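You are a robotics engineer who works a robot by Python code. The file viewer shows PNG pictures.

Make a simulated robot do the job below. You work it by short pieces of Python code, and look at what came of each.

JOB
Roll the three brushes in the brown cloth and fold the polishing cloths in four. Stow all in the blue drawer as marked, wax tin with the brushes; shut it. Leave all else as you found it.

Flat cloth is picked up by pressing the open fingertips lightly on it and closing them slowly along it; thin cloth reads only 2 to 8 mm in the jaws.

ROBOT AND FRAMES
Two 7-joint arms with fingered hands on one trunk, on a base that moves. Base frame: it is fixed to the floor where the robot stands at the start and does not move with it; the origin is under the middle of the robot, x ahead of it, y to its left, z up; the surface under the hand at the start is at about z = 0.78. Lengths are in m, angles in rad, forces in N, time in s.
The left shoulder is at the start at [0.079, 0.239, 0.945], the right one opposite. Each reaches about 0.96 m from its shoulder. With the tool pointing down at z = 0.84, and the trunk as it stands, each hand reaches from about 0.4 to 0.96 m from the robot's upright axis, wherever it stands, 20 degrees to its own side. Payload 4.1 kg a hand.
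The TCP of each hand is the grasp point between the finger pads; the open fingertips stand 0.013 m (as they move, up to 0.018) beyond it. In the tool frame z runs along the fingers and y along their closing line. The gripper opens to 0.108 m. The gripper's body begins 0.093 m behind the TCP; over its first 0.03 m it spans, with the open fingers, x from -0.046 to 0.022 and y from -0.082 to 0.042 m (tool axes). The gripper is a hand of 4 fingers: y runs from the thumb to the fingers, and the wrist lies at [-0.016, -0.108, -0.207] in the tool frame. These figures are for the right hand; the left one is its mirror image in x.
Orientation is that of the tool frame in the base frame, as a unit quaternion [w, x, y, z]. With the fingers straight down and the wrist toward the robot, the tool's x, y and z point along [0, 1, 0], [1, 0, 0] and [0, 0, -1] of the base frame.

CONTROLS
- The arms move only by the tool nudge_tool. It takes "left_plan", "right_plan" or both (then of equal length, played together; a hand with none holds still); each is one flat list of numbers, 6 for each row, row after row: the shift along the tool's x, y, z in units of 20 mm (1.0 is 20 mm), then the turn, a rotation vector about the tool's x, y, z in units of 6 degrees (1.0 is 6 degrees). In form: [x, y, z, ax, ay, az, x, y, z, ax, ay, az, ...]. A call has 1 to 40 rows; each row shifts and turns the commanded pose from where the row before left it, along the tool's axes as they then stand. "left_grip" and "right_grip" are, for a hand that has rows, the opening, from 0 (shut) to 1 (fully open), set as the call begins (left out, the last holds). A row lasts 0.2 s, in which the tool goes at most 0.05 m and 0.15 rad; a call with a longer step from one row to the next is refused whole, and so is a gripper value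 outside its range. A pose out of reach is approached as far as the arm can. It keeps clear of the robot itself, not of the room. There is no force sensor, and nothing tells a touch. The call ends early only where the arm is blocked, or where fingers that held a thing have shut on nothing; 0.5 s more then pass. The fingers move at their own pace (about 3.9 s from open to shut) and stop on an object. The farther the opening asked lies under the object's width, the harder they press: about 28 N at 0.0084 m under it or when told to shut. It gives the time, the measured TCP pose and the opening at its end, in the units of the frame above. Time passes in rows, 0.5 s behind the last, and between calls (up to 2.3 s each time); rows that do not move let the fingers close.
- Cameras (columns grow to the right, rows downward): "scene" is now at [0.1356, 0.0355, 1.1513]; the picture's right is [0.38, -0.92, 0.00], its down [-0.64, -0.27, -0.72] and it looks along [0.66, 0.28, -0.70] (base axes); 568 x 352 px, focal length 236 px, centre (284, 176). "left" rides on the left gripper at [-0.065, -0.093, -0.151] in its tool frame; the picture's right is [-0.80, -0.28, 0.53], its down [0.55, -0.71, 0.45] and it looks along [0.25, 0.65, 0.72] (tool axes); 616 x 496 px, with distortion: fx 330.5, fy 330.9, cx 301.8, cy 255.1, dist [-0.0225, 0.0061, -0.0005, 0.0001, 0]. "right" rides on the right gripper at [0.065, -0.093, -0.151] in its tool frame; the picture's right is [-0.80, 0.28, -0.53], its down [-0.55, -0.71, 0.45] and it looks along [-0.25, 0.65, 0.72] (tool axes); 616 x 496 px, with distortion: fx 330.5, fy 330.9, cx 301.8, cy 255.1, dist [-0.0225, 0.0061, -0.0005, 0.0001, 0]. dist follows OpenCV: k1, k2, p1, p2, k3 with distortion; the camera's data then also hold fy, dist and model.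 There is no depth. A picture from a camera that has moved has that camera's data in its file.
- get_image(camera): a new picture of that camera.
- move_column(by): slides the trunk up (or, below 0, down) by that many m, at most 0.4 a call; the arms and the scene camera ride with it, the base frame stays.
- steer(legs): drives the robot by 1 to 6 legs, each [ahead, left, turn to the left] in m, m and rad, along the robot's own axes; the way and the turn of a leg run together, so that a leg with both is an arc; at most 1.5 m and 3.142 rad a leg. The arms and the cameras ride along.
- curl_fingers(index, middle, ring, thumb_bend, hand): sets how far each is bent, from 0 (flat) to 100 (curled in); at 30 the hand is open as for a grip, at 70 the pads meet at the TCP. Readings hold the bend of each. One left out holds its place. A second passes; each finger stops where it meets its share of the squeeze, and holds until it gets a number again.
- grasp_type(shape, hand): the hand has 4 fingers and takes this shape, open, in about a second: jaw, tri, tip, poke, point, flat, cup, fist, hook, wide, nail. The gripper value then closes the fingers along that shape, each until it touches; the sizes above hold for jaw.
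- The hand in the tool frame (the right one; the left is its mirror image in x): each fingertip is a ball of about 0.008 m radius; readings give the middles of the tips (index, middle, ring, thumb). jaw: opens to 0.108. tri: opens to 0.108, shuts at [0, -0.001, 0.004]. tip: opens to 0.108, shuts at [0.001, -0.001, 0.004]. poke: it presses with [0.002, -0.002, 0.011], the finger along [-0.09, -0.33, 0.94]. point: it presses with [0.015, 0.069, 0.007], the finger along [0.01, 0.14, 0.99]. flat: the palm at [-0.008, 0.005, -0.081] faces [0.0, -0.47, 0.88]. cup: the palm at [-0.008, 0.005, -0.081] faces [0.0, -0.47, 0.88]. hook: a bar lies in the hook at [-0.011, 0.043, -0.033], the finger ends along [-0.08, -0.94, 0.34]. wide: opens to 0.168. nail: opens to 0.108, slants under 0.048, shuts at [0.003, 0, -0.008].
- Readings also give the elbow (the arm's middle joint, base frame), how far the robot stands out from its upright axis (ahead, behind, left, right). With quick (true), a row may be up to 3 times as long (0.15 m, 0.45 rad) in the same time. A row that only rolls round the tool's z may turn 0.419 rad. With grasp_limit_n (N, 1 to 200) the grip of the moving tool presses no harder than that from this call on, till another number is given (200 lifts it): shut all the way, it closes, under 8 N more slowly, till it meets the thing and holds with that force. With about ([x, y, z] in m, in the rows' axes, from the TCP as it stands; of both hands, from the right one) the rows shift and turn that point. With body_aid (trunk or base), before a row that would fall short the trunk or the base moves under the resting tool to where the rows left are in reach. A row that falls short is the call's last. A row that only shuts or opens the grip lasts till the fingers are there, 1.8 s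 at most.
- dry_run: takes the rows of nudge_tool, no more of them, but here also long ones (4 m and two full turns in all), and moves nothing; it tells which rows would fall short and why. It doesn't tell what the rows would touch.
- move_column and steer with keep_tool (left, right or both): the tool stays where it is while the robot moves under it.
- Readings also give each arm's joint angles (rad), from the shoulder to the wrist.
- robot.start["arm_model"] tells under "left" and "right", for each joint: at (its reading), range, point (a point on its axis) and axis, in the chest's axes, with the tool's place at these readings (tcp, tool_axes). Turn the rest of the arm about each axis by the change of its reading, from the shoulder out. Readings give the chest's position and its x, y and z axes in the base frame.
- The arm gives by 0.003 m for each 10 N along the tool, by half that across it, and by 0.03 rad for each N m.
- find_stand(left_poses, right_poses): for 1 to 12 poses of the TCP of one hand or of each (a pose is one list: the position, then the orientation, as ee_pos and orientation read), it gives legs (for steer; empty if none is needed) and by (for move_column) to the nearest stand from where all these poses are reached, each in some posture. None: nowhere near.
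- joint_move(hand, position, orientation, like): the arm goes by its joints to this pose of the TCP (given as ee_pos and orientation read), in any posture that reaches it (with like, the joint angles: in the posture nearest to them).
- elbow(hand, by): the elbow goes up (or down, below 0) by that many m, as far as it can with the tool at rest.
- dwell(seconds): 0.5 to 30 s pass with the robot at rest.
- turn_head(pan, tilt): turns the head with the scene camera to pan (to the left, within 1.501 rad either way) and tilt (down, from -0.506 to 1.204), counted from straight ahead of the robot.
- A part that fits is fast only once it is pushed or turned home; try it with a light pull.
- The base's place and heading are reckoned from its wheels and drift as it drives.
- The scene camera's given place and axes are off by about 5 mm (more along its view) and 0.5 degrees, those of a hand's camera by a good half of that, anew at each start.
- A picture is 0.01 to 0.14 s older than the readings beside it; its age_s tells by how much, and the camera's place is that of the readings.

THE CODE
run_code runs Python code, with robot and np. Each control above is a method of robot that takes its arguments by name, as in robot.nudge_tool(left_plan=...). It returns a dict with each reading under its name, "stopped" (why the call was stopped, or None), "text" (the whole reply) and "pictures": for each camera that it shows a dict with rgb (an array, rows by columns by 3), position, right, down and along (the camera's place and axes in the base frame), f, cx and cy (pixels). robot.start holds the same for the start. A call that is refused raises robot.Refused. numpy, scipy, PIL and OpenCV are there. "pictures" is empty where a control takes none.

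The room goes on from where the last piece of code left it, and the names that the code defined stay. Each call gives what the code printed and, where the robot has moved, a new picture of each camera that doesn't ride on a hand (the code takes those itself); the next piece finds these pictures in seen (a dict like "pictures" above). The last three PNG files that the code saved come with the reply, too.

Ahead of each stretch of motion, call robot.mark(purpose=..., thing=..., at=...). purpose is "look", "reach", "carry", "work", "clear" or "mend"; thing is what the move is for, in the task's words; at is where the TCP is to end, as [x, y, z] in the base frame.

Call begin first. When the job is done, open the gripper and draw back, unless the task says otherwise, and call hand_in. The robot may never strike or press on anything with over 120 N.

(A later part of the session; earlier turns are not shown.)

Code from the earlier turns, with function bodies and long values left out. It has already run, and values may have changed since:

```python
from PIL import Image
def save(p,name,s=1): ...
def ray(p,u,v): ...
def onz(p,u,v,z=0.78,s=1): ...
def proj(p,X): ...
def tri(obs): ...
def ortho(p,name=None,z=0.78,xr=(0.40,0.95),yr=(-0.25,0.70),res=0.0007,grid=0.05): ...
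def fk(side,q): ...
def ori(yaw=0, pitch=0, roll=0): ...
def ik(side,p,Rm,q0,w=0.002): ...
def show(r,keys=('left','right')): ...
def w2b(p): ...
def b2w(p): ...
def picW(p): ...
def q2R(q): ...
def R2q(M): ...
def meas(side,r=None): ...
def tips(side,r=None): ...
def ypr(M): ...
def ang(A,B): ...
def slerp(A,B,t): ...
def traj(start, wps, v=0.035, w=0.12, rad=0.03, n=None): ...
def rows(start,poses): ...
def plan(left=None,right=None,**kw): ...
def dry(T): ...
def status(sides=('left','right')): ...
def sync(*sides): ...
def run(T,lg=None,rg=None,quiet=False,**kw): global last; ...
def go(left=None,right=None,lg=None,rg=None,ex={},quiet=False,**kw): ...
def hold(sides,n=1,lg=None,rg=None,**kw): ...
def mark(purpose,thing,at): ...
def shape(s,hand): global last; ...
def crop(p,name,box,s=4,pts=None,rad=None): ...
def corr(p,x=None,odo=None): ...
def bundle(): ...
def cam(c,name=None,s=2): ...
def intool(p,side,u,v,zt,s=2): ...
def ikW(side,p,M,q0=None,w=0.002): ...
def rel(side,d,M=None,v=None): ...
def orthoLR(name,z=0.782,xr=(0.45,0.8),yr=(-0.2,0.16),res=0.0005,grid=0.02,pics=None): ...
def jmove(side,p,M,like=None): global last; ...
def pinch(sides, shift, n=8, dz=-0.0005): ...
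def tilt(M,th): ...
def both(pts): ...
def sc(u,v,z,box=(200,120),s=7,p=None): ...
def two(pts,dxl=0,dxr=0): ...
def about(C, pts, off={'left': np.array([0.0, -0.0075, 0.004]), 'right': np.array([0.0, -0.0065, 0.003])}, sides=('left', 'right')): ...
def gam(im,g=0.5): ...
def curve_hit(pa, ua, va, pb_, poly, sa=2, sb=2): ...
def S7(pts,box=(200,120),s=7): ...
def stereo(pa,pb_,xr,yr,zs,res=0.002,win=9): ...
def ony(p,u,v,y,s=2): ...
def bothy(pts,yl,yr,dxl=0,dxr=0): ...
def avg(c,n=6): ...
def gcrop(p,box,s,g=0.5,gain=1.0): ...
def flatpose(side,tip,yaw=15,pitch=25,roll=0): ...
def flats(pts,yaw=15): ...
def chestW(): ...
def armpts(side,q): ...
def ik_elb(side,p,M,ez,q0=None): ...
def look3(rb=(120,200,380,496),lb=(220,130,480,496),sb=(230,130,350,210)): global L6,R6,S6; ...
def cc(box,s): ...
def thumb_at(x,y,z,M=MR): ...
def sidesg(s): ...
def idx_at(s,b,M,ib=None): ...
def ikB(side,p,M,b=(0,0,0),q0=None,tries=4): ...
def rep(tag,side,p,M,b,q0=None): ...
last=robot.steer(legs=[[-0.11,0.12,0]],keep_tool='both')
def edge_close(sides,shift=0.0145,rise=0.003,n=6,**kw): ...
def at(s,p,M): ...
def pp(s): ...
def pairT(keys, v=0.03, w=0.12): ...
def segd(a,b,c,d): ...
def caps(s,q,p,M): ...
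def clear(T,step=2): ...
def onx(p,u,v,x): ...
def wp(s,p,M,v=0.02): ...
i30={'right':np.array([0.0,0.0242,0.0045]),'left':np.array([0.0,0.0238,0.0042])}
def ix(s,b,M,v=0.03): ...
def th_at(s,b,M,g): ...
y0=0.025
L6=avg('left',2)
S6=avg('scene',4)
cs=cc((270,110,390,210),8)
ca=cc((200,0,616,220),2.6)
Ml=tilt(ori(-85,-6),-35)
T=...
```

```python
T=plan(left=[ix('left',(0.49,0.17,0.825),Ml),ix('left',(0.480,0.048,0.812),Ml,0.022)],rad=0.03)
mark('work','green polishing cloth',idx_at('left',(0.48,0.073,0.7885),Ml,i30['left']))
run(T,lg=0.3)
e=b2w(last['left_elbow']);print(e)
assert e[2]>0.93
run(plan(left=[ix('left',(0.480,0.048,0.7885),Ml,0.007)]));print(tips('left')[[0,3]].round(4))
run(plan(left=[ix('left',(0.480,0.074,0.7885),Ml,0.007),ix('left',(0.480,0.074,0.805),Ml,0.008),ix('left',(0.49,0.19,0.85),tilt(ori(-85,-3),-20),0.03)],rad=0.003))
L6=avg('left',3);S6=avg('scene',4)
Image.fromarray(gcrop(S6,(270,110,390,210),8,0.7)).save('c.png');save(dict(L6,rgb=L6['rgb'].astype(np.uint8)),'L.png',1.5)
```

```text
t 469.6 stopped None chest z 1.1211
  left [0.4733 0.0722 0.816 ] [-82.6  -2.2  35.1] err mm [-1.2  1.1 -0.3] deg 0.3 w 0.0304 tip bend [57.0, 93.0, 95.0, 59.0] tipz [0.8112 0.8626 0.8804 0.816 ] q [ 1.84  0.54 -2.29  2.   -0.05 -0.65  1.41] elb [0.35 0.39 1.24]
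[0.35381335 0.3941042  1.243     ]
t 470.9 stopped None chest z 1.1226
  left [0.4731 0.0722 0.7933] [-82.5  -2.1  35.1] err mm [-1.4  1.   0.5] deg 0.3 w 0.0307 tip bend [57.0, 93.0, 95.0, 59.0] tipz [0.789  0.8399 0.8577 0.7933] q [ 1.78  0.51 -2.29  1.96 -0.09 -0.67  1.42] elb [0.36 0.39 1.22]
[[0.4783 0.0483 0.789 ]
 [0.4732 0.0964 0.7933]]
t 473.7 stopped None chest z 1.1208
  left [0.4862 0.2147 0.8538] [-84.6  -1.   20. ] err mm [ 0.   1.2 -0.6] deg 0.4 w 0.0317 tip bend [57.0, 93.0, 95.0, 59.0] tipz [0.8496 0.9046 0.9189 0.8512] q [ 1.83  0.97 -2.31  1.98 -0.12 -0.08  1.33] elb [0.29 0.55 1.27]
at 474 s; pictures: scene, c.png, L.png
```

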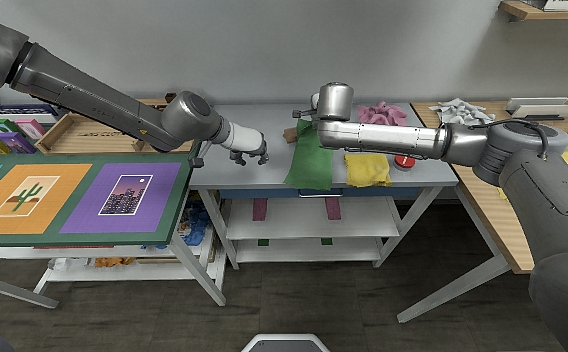

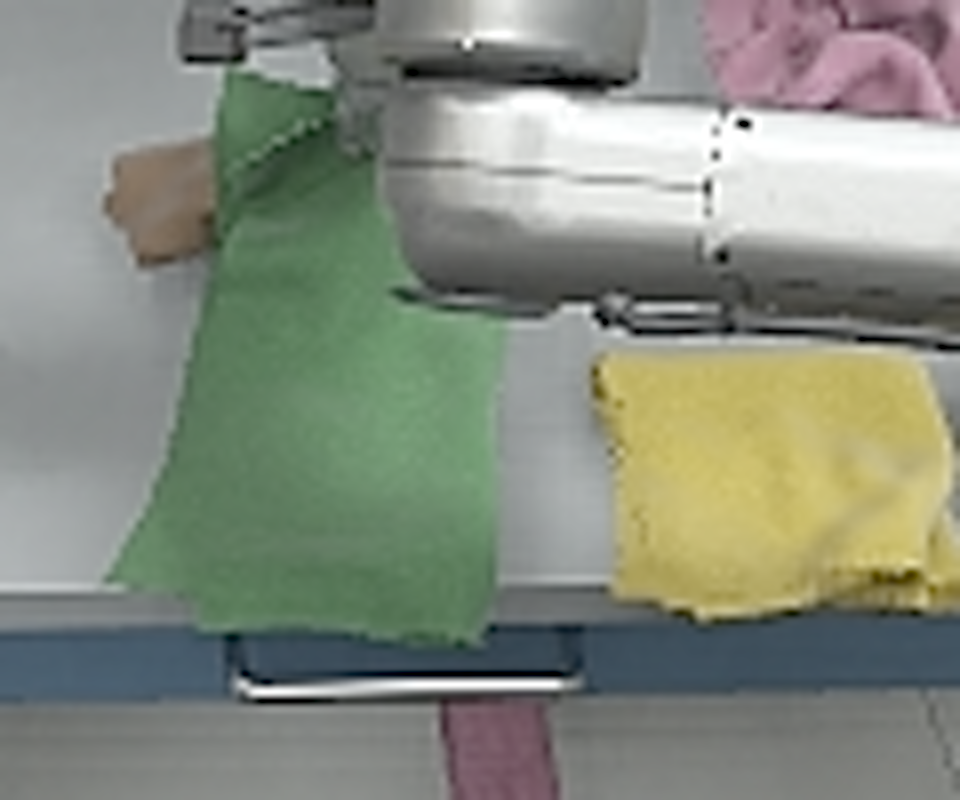

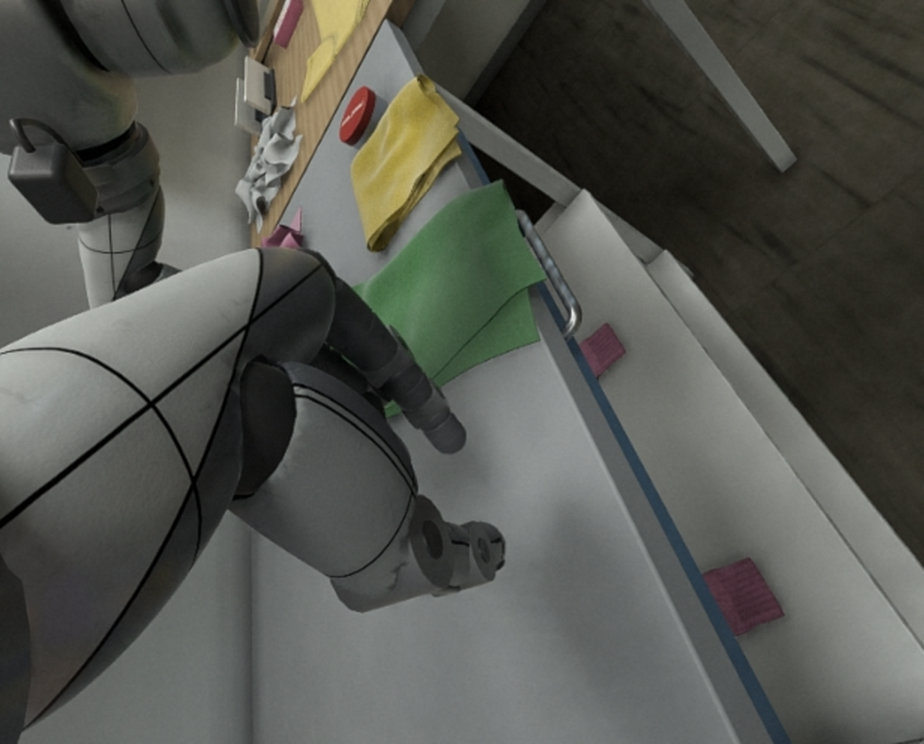

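```python
L6=avg('left',5)
ca=cc((270,100,410,260),6);Image.fromarray(gcrop(L6,(270,100,410,260),6,0.7)).save('a.png')
for n,a,b in [('T tail',(103,582),(540,341)),('U tail',(200,632),(546,277)),('tube tail',(482,645),(502,182))]:
    print(n,tri([(S6,*cs(*a),1),(L6,*b,1.5)]))
ims=[ortho(p,None,z=0.782,xr=(0.42,0.60),yr=(-0.04,0.16),res=0.0003,grid=0.02) for p in (L6,S6)]
Image.fromarray(np.hstack(ims)).save('o.png')
```

```text
T tail (array([0.4719, 0.1295, 0.7787]), [0.0003, 0.0003])
U tail (array([0.4529, 0.0933, 0.773 ]), [0.0005, 0.0005])
tube tail (array([ 0.4509, -0.0126,  0.7655]), [0.0004, 0.0004])
at 474 s; pictures: a.png, o.png
```

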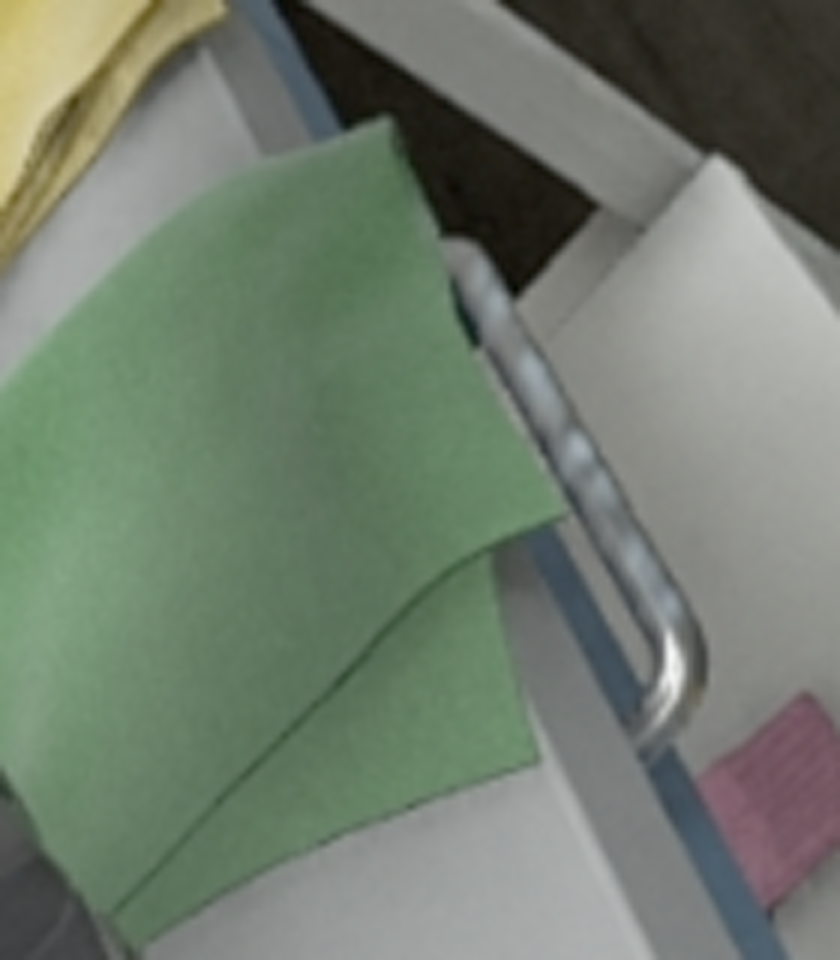

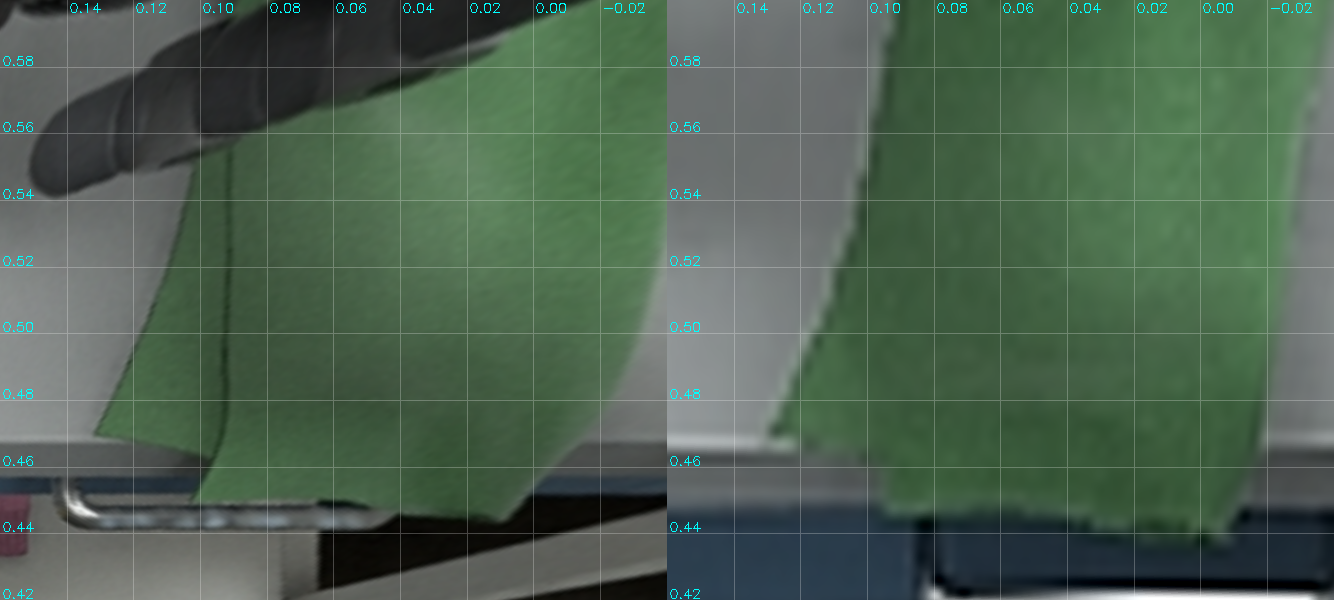

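```python
sync('left')
Ml=ori(-22,50);g=0.36
T=plan(left=[(th_at('left',(0.41,0.12,0.785),ori(-30,44),g),ori(-30,44),0.03),(th_at('left',(0.425,0.088,0.757),Ml,g),Ml,0.015),(th_at('left',(0.4505,0.080,0.758),Ml,g),Ml,0.01)],rad=0.012)
dry(T)
mark('mend','green polishing cloth',T['left'][-1][0]);run(T,lg=g);print(tips('left')[[0,3]].round(4))
L6=avg('left',3);Image.fromarray(gcrop(L6,(220,230,420,430),5,0.7)).save('a.png')
```

```text
DRY 15 rows: every row is in reach
left fingertips at the last pose, as now bent (base frame): [[0.562, 0.307, 0.797], [0.507, 0.333, 0.811], [0.504, 0.353, 0.813], [0.531, 0.319, 0.76]]
t 477.4 stopped None chest z 1.1219
  left [0.4639 0.0726 0.7809] [-22.2  50.    0.5] err mm [-0.3  0.4 -0.4] deg 0.3 w 0.0368 tip bend [55.0, 93.0, 95.0, 57.0] tipz [0.7993 0.8111 0.813  0.7582] q [ 0.83  0.55 -1.64  1.84 -0.84 -1.26  1.9 ] elb [0.26 0.5  0.9 ]
[[0.4824 0.0649 0.7993]
 [0.4515 0.0799 0.7582]]
at 477 s; pictures: scene, a.png
```

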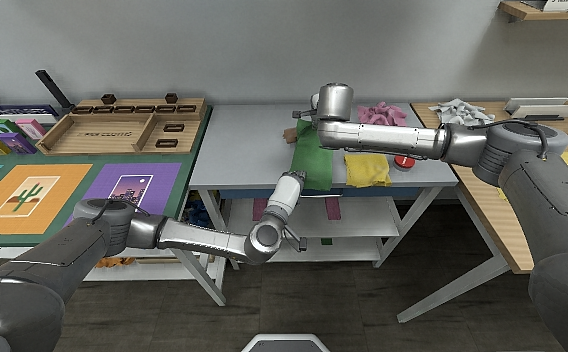

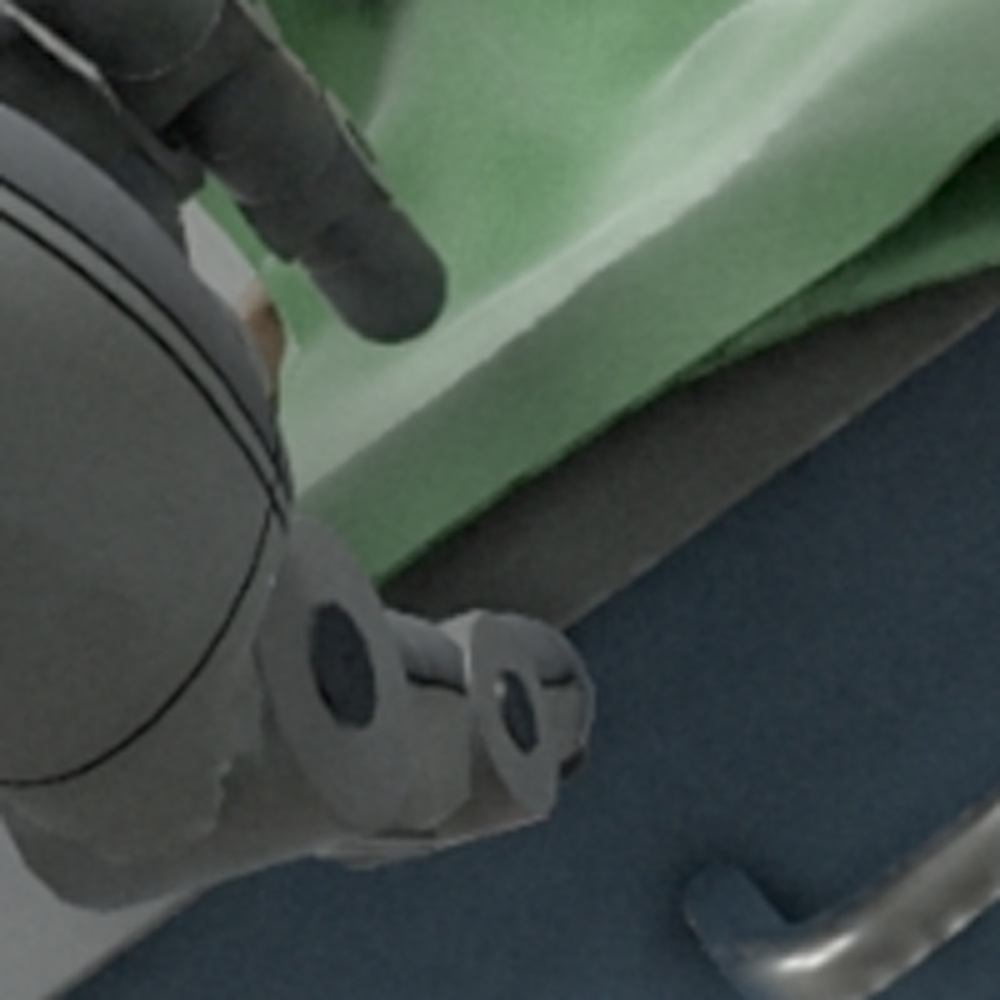

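```python
T=plan(left=[wp('left',(0.4575,0.079,0.785),Ml,0.004)],n=7);T['left']+=[T['left'][-1]]*3
run(T,lg=0,quiet=True);print(tips('left')[[0,3]].round(4))
T=plan(left=[wp('left',(0.457,0.084,0.795),Ml,0.006),wp('left',(0.462,0.110,0.798),ori(-22,46),0.007)],rad=0.005);run(T)
L6=avg('left',3);S6=avg('scene',4);Image.fromarray(gcrop(L6,(220,130,616,430),2.6,0.7)).save('a.png')
Image.fromarray(gcrop(S6,(270,110,390,210),8,0.7)).save('c.png')
```

```text
[[0.4619 0.0773 0.79  ]
 [0.4543 0.081  0.7806]]
t 481.6 stopped None chest z 1.1218
  left [0.4608 0.1117 0.803 ] [-22.5  45.9   0.6] err mm [-0.7 -0.1 -0.3] deg 0.4 w 0.0 tip bend [69.0, 100.0, 100.0, 70.0] tipz [0.8028 0.8454 0.8492 0.794 ] q [ 0.86  0.68 -1.64  1.99 -0.74 -1.25  1.85] elb [0.26 0.54 0.93]
at 482 s; pictures: scene, a.png, c.png
```

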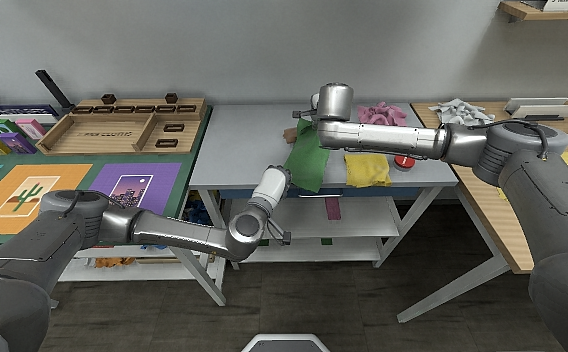

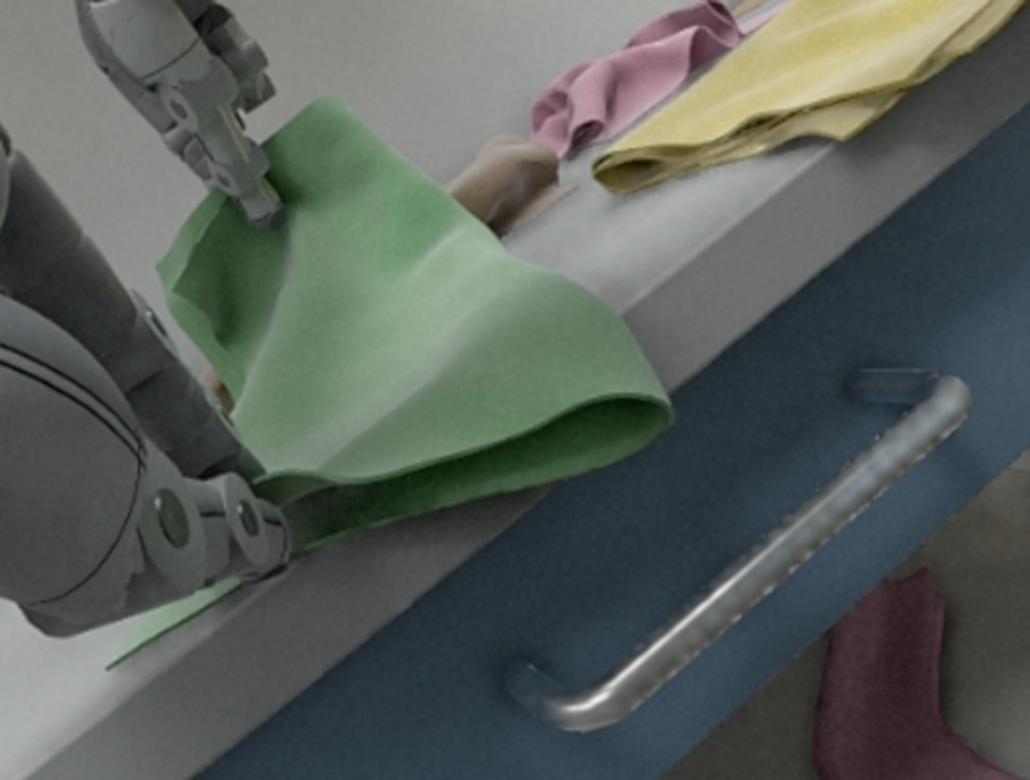

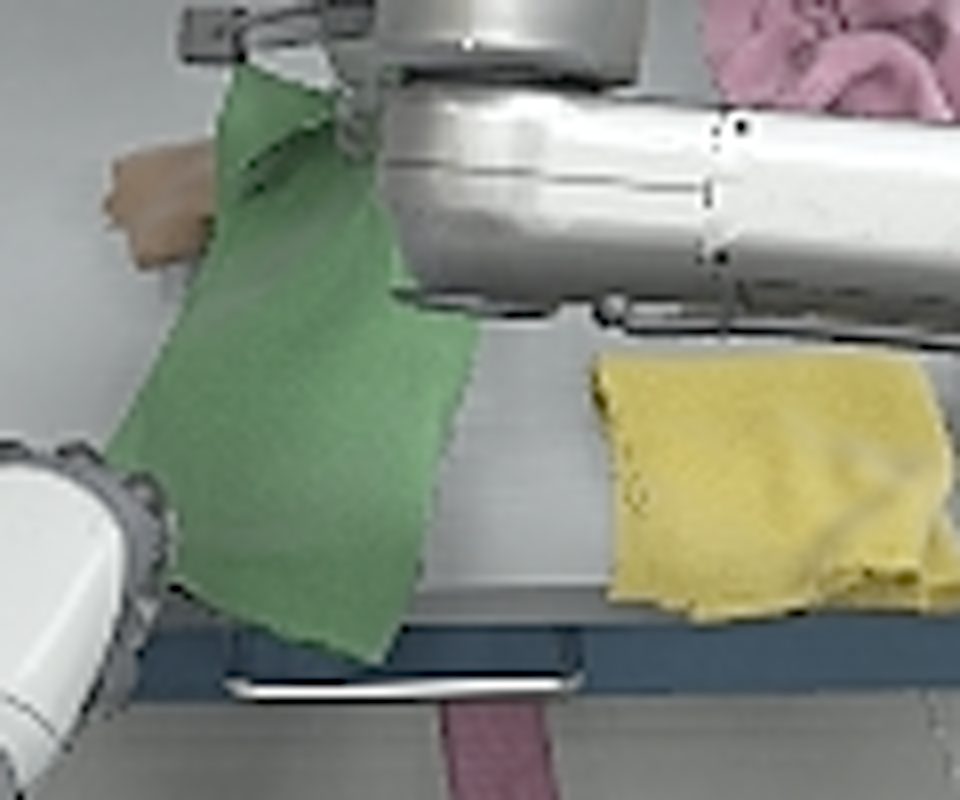

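```python
mark('mend','green polishing cloth',(0.48,0.02,0.795))
T=plan(left=[wp('left',(0.464,0.112,0.797),ori(-22,44),0.004)],n=5);run(T,lg=0.3,quiet=True)
Ml=tilt(ori(-80,-6),-35)
T=plan(left=[rel('left',(-0.015,0.004,0.006),None,0.01),ix('left',(0.475,0.085,0.83),slerp(ori(-22,44),Ml,0.55),0.02),ix('left',(0.487,0.05,0.815),Ml,0.02)],rad=0.012)
dry(T);clear(T,4);run(T)
S6=avg('scene',3);L6=avg('left',2);save(dict(L6,rgb=L6['rgb'].astype(np.uint8)),'L.png',1.5)
ims=[ortho(p,None,z=0.784,xr=(0.40,0.62),yr=(-0.06,0.2),res=0.0004,grid=0.02) for p in (L6,S6)]
Image.fromarray(np.hstack(ims)).save('o.png')
```

```text
DRY 12 rows: every row is in reach
left fingertips at the last pose, as now bent (base frame): [[0.568, 0.292, 0.814], [0.537, 0.312, 0.865], [0.546, 0.318, 0.882], [0.555, 0.339, 0.816]]
0 gap 0.120 hand-cam err 0.0 0.0 elb [0.17 0.53 0.84] [ 0.31 -0.28  1.03]
4 gap 0.093 hand-cam err 0.0 0.0 elb [0.18 0.53 0.84] [ 0.31 -0.28  1.03]
8 gap 0.060 hand-cam err 0.0 0.0 elb [0.25 0.52 0.91] [ 0.31 -0.28  1.03]
11 gap 0.043 hand-cam err 0.0 0.0 elb [0.3  0.49 0.96] [ 0.31 -0.28  1.03]
t 487.4 stopped None chest z 1.1227
  left [0.4792 0.0721 0.8176] [-78.1   0.4  34.5] err mm [-0.6 -0.7 -0.5] deg 0.5 w 0.0355 tip bend [57.0, 93.0, 95.0, 57.0] tipz [0.8143 0.8654 0.8823 0.8168] q [ 1.58  0.64 -2.    2.04  0.14 -0.8   1.04] elb [0.36 0.45 1.16]
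at 487 s; pictures: scene, L.png, o.png
```

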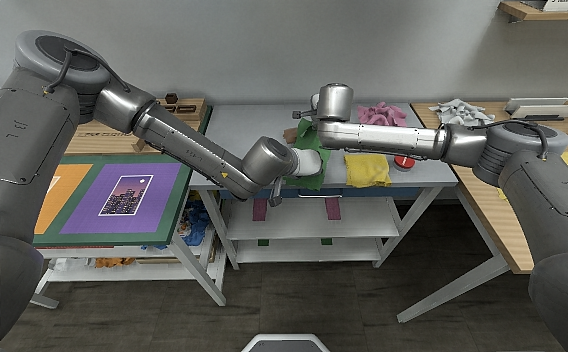

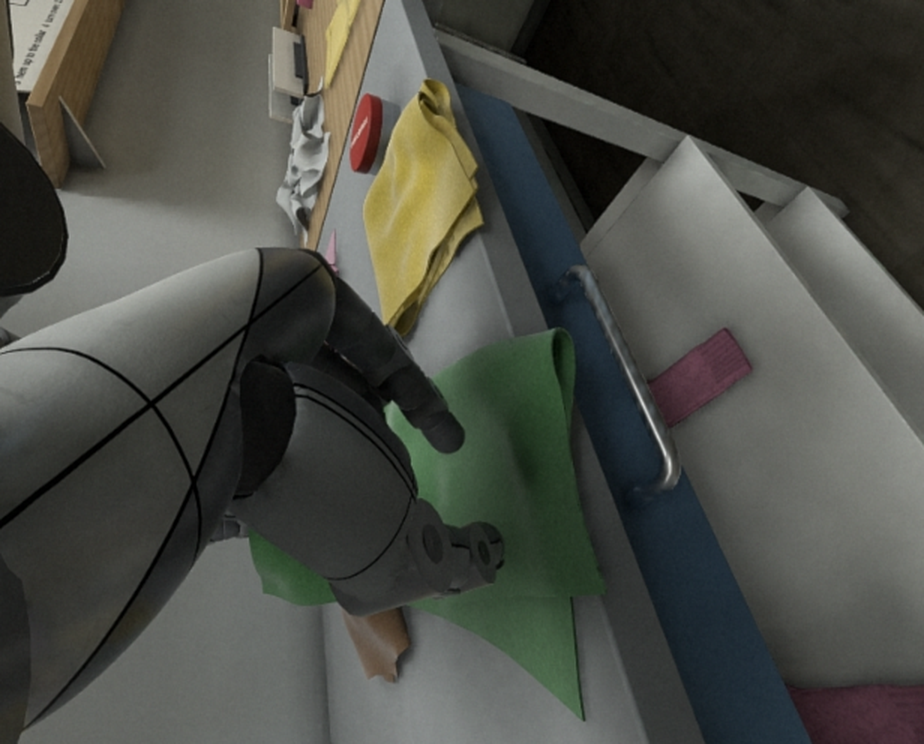

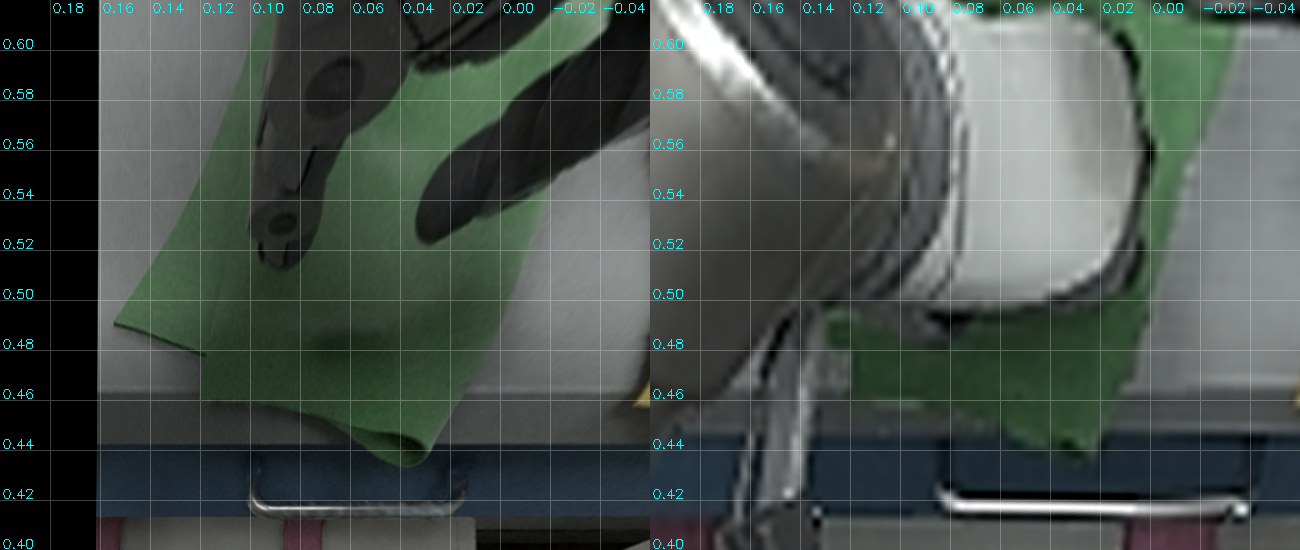

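```python
sync('left')
Ml=tilt(ori(-96,4),-35);g=0.45
def tb(g): return np.array([0.0028,-(0.0085+0.054*g),0.003])
def ibl(g): return np.array([0.0,(0.0077+0.054*g),0.0043])
th=np.array([0.502,0.139,0.7872]);p0=th-Ml@tb(g);print(p0,p0+Ml@ibl(g))
g2=0.22;p1=th-Ml@tb(g2);print(p1,p1+Ml@ibl(g2))
T=plan(left=[(p0+[0,0,0.02],Ml,0.015),(p0,Ml,0.007)],rad=0.006);dry(T);run(T,lg=g);print(tips('left')[[0,3]].round(4))
L6=avg('left',2);a=gcrop(L6,(250,200,450,496),2.6,0.7)
T=plan(left=[(p1,Ml,0.003)],n=5);T['left']+=[T['left'][-1]];run(T,lg=g2);print(tips('left')[[0,3]].round(4))
L6=avg('left',2);Image.fromarray(np.hstack([a,gcrop(L6,(250,200,450,496),2.6,0.7)])).save('a.png')
```

```text
[0.49390632 0.10695995 0.78797929] [0.49232735 0.07491446 0.78436217]
[0.49546412 0.11928182 0.78801243] [0.49544295 0.09955821 0.78442844]
DRY 6 rows: every row is in reach
left fingertips at the last pose, as now bent (base frame): [[0.572, 0.326, 0.784], [0.549, 0.355, 0.835], [0.559, 0.357, 0.852], [0.575, 0.375, 0.786]]
t 489.1 stopped None chest z 1.1224
  left [0.4926 0.1064 0.7908] [-97.1   0.5  34.9] err mm [-1.3 -0.5  2.8] deg 0.6 w 0.0483 tip bend [52.0, 93.0, 95.0, 52.0] tipz [0.7884 0.8384 0.8554 0.7897] q [ 1.48  0.77 -1.99  1.91 -0.07 -0.34  0.85] elb [0.34 0.51 1.14]
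[[0.491  0.0755 0.7884]
 [0.5007 0.1382 0.7897]]
t 490.8 stopped None chest z 1.1223
  left [0.494  0.1187 0.7914] [-97.3   0.   34.9] err mm [-1.5 -0.6  3.4] deg 0.3 w 0.0186 tip bend [71.0, 100.0, 100.0, 63.0] tipz [0.7886 0.8468 0.8636 0.791 ] q [ 1.48  0.8  -2.    1.92 -0.08 -0.32  0.84] elb [0.33 0.52 1.14]
[[0.4917 0.1111 0.7886]
 [0.4942 0.1277 0.791 ]]
at 491 s; pictures: scene, a.png
```

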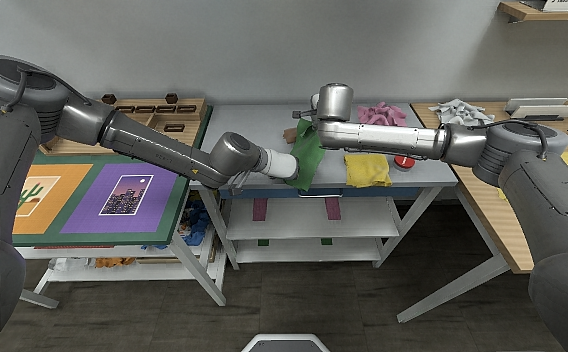

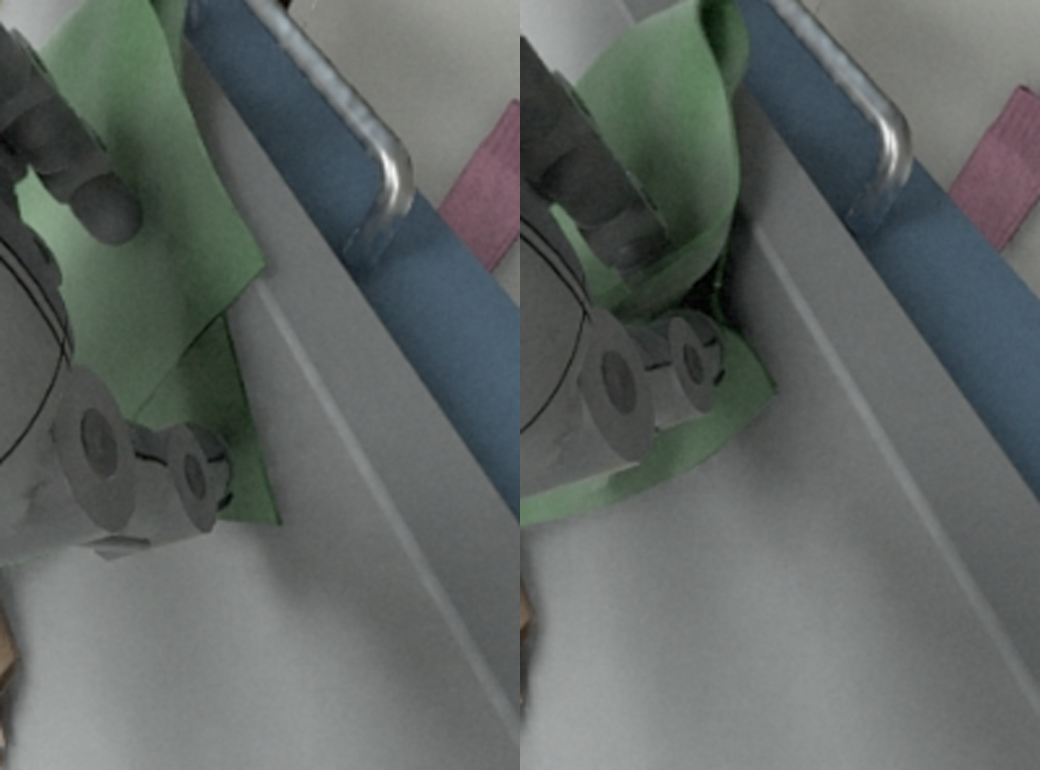

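```python
T=plan(left=[rel('left',(0,0,0.012),None,0.006)]);run(T,quiet=True)
T=plan(left=[rel('left',(0,0,0.004))],n=5);run(T,lg=0.4,quiet=True)
Ml=tilt(ori(-80,-6),-35)
T=plan(left=[rel('left',(-0.004,-0.005,0.015),None,0.012),ix('left',(0.487,0.07,0.825),Ml,0.02)],rad=0.01);run(T,lg=0.3)
S6=avg('scene',3);L6=avg('left',2);save(dict(L6,rgb=L6['rgb'].astype(np.uint8)),'L.png',1.5)
ims=[ortho(p,None,z=0.784,xr=(0.40,0.62),yr=(-0.06,0.2),res=0.0004,grid=0.02) for p in (L6,S6)]
Image.fromarray(np.hstack(ims)).save('o.png')
```

```text
t 496.0 stopped None chest z 1.1215
  left [0.4793 0.0934 0.8279] [-78.2   0.8  34.1] err mm [-0.5  0.5 -0.2] deg 0.4 w 0.033 tip bend [58.0, 93.0, 95.0, 58.0] tipz [0.8245 0.8759 0.8924 0.8261] q [ 1.6   0.7  -2.02  2.08  0.11 -0.76  1.06] elb [0.35 0.47 1.18]
at 496 s; pictures: scene, L.png, o.png
```

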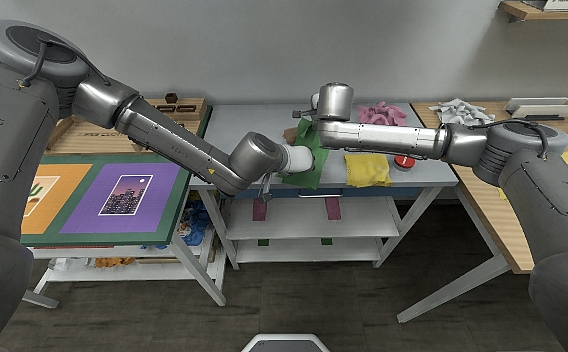

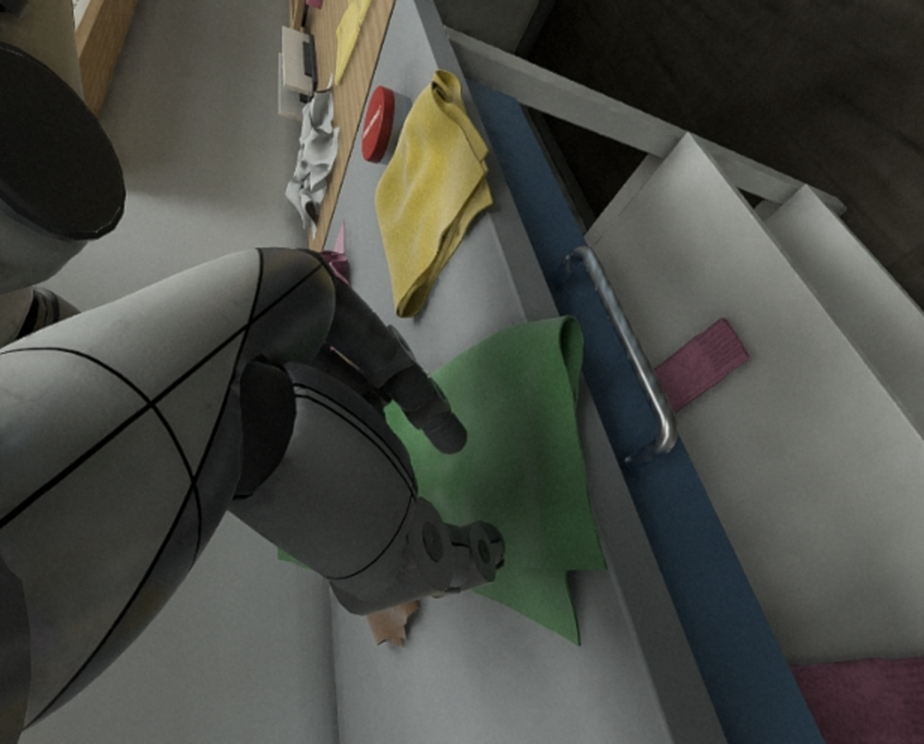

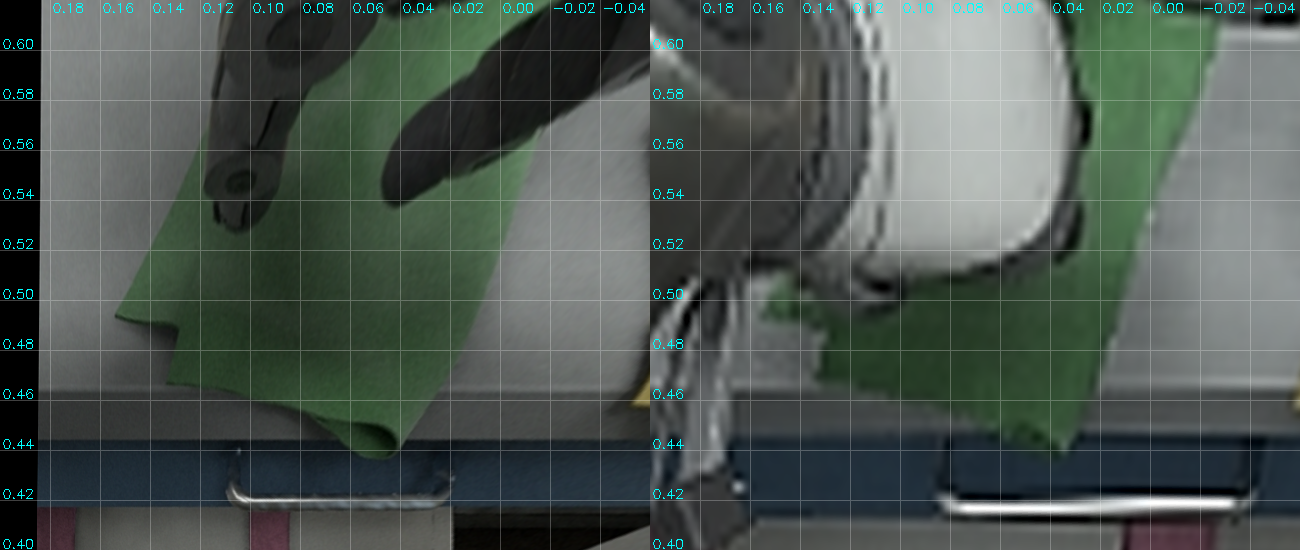

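```python
sync('left')
Ml=tilt(ori(-80,-15),-35)
T=plan(left=[ix('left',(0.488,0.048,0.81),Ml,0.015),ix('left',(0.488,0.048,0.7888),Ml,0.007)],rad=0.006);dry(T);clear(T,3)
run(T);print(tips('left')[[0,3]].round(4))
T=plan(left=[ix('left',(0.481,-0.012,0.7888),Ml,0.010),ix('left',(0.481,-0.012,0.81),Ml,0.008),ix('left',(0.47,0.10,0.83),Ml,0.03),ix('left',(0.52,0.22,0.87),tilt(ori(-80,-3),-12),0.03)],rad=0.003);dry(T);clear(T,4)
```

```text
DRY 5 rows: every row is in reach
left fingertips at the last pose, as now bent (base frame): [[0.569, 0.29, 0.789], [0.54, 0.302, 0.843], [0.548, 0.306, 0.86], [0.554, 0.335, 0.797]]
0 gap 0.039 hand-cam err 0.0 0.0 elb [0.33 0.49 1.02] [ 0.31 -0.28  1.03]
3 gap 0.051 hand-cam err 0.0 0.0 elb [0.33 0.46 0.99] [ 0.31 -0.28  1.03]
4 gap 0.055 hand-cam err 0.0 0.0 elb [0.32 0.46 0.98] [ 0.31 -0.28  1.03]
t 498.3 stopped None chest z 1.1226
  left [0.4801 0.0696 0.7954] [-73.7  -6.4  35. ] err mm [ 1.1 -0.   0.4] deg 0.6 w 0.0323 tip bend [57.0, 93.0, 95.0, 58.0] tipz [0.7888 0.8432 0.8602 0.7966] q [ 1.66  0.52 -2.07  2.    0.3  -0.88  1.06] elb [0.36 0.4  1.18]
[[0.4882 0.0479 0.7888]
 [0.4769 0.0934 0.7966]]
DRY 17 rows: every row is in reach
left fingertips at the last pose, as now bent (base frame): [[0.588, 0.464, 0.871], [0.579, 0.489, 0.927], [0.593, 0.496, 0.939], [0.578, 0.511, 0.873]]
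0 gap 0.057 hand-cam err 0.0 0.0 elb [0.33 0.45 1.  ] [ 0.31 -0.28  1.03]
4 gap 0.045 hand-fore err 0.0 0.0 elb [0.34 0.41 1.  ] [ 0.31 -0.28  1.03]
8 gap 0.032 hand-fore err 0.0 0.0 elb [0.35 0.42 1.02] [ 0.31 -0.28  1.03]
12 gap 0.041 hand-cam err 0.0 0.0 elb [0.31 0.54 1.04] [ 0.31 -0.28  1.03]
16 gap 0.093 hand-cam err 0.0 0.0 elb [0.26 0.62 1.07] [ 0.31 -0.28  1.03]
16 gap 0.093 hand-cam err 0.0 0.0 elb [0.26 0.62 1.07] [ 0.31 -0.28  1.03]
at 498 s; pictures: scene
```

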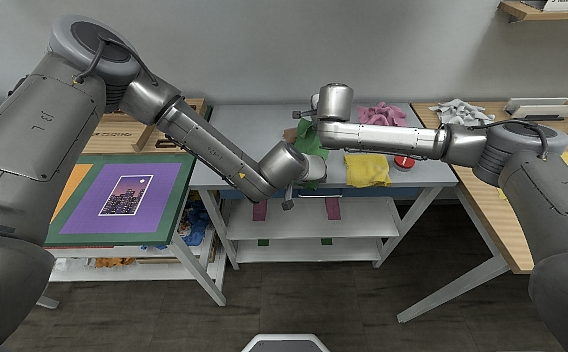

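```python
run(T)
L6=avg('left',3);S6=avg('scene',4)
Image.fromarray(gcrop(S6,(270,110,390,210),8,0.7)).save('c.png');save(dict(L6,rgb=L6['rgb'].astype(np.uint8)),'L.png',1.5)
ims=[ortho(p,None,z=0.784,xr=(0.40,0.62),yr=(-0.1,0.16),res=0.0004,grid=0.02) for p in (L6,S6)]
Image.fromarray(np.hstack(ims)).save('o.png')
```

```text
t 502.4 stopped None chest z 1.1241
  left [0.5165 0.2432 0.8751] [-80.1  -0.7  12.3] err mm [1.7 0.  0.6] deg 0.6 w 0.0323 tip bend [57.0, 93.0, 95.0, 58.0] tipz [0.8705 0.9278 0.9394 0.8727] q [ 1.95  0.95 -2.41  1.97  0.67  0.05  0.75] elb [0.29 0.53 1.31]
at 502 s; pictures: scene, c.png, L.png, o.png
```

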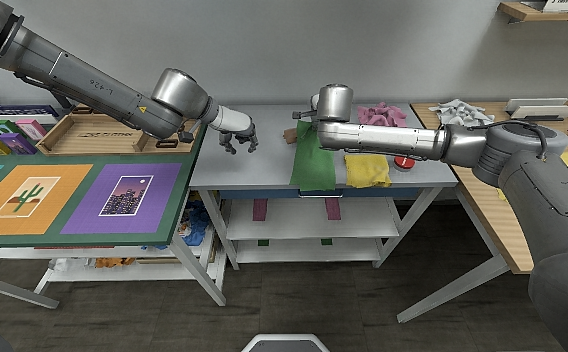

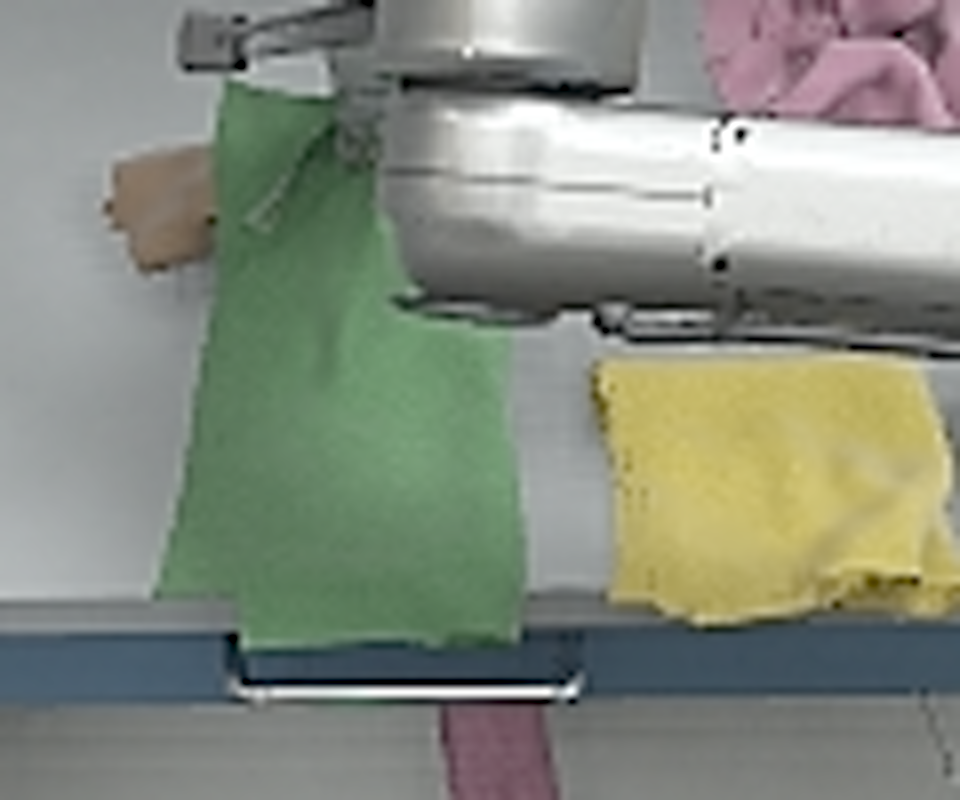

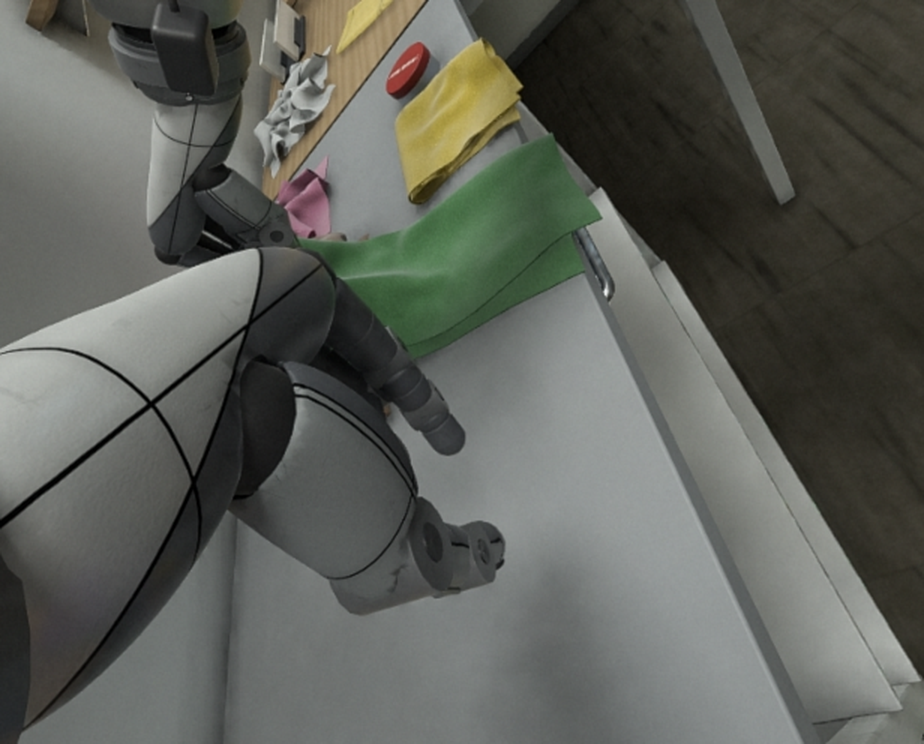

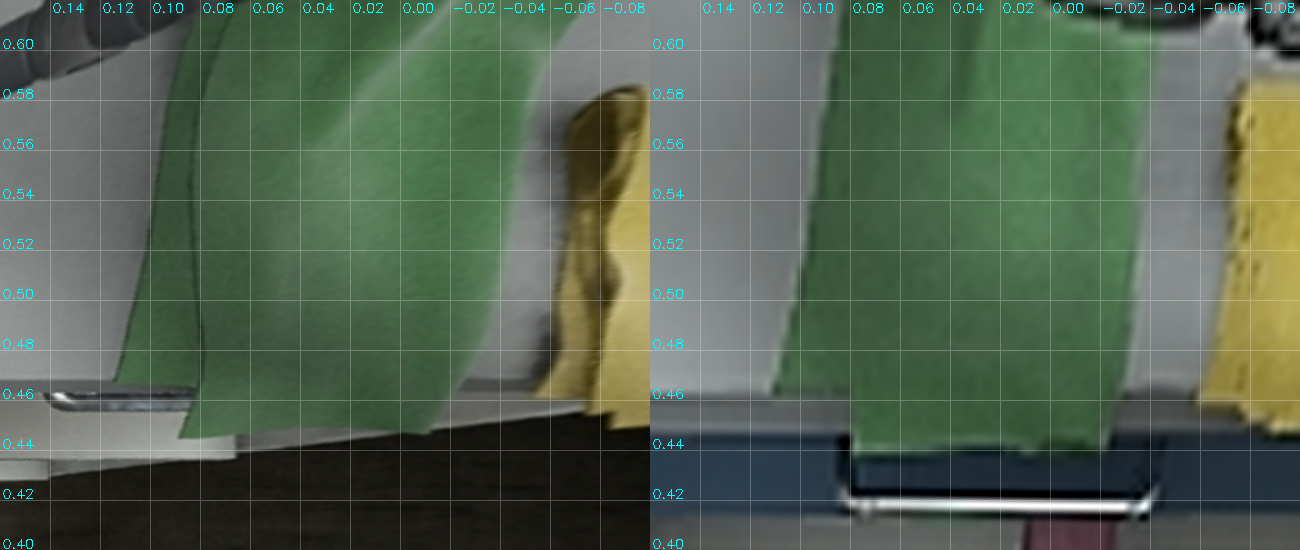

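```python
sync('right')
T=plan(right=[wp('right',(0.598,0.027,0.884),ori(0,10),0.018),wp('right',(0.555,0.03,0.866),ori(0,10),0.016),wp('right',(0.502,0.034,0.838),ori(0,12),0.016)],rad=0.02)
mark('work','green polishing cloth',at('right',(0.474,0.032,0.803),ori(0,14)));run(T)
L6=avg('left',2);R6=avg('right',2);S6=avg('scene',3)
Image.fromarray(gcrop(L6,(200,60,440,260),4,0.7)).save('a.png');save(dict(R6,rgb=R6['rgb'].astype(np.uint8)),'R.png',1.5)
Image.fromarray(gcrop(S6,(270,110,390,210),8,0.7)).save('c.png')
```

```text
t 504.9 stopped None chest z 1.122
  right [0.5039 0.0324 0.8435] [-0.2 12.2  0.2] err mm [-0.1 -0.1  0.5] deg 0.3 w 0.0 tip bend [70.0, 100.0, 100.0, 70.0] tipz [0.8414 0.9051 0.9116 0.8381] q [ 1.04  0.82 -1.35  2.2   0.29 -1.52  1.65] elb [ 0.28 -0.32  1.02]
at 505 s; pictures: scene, a.png, R.png, c.png
```

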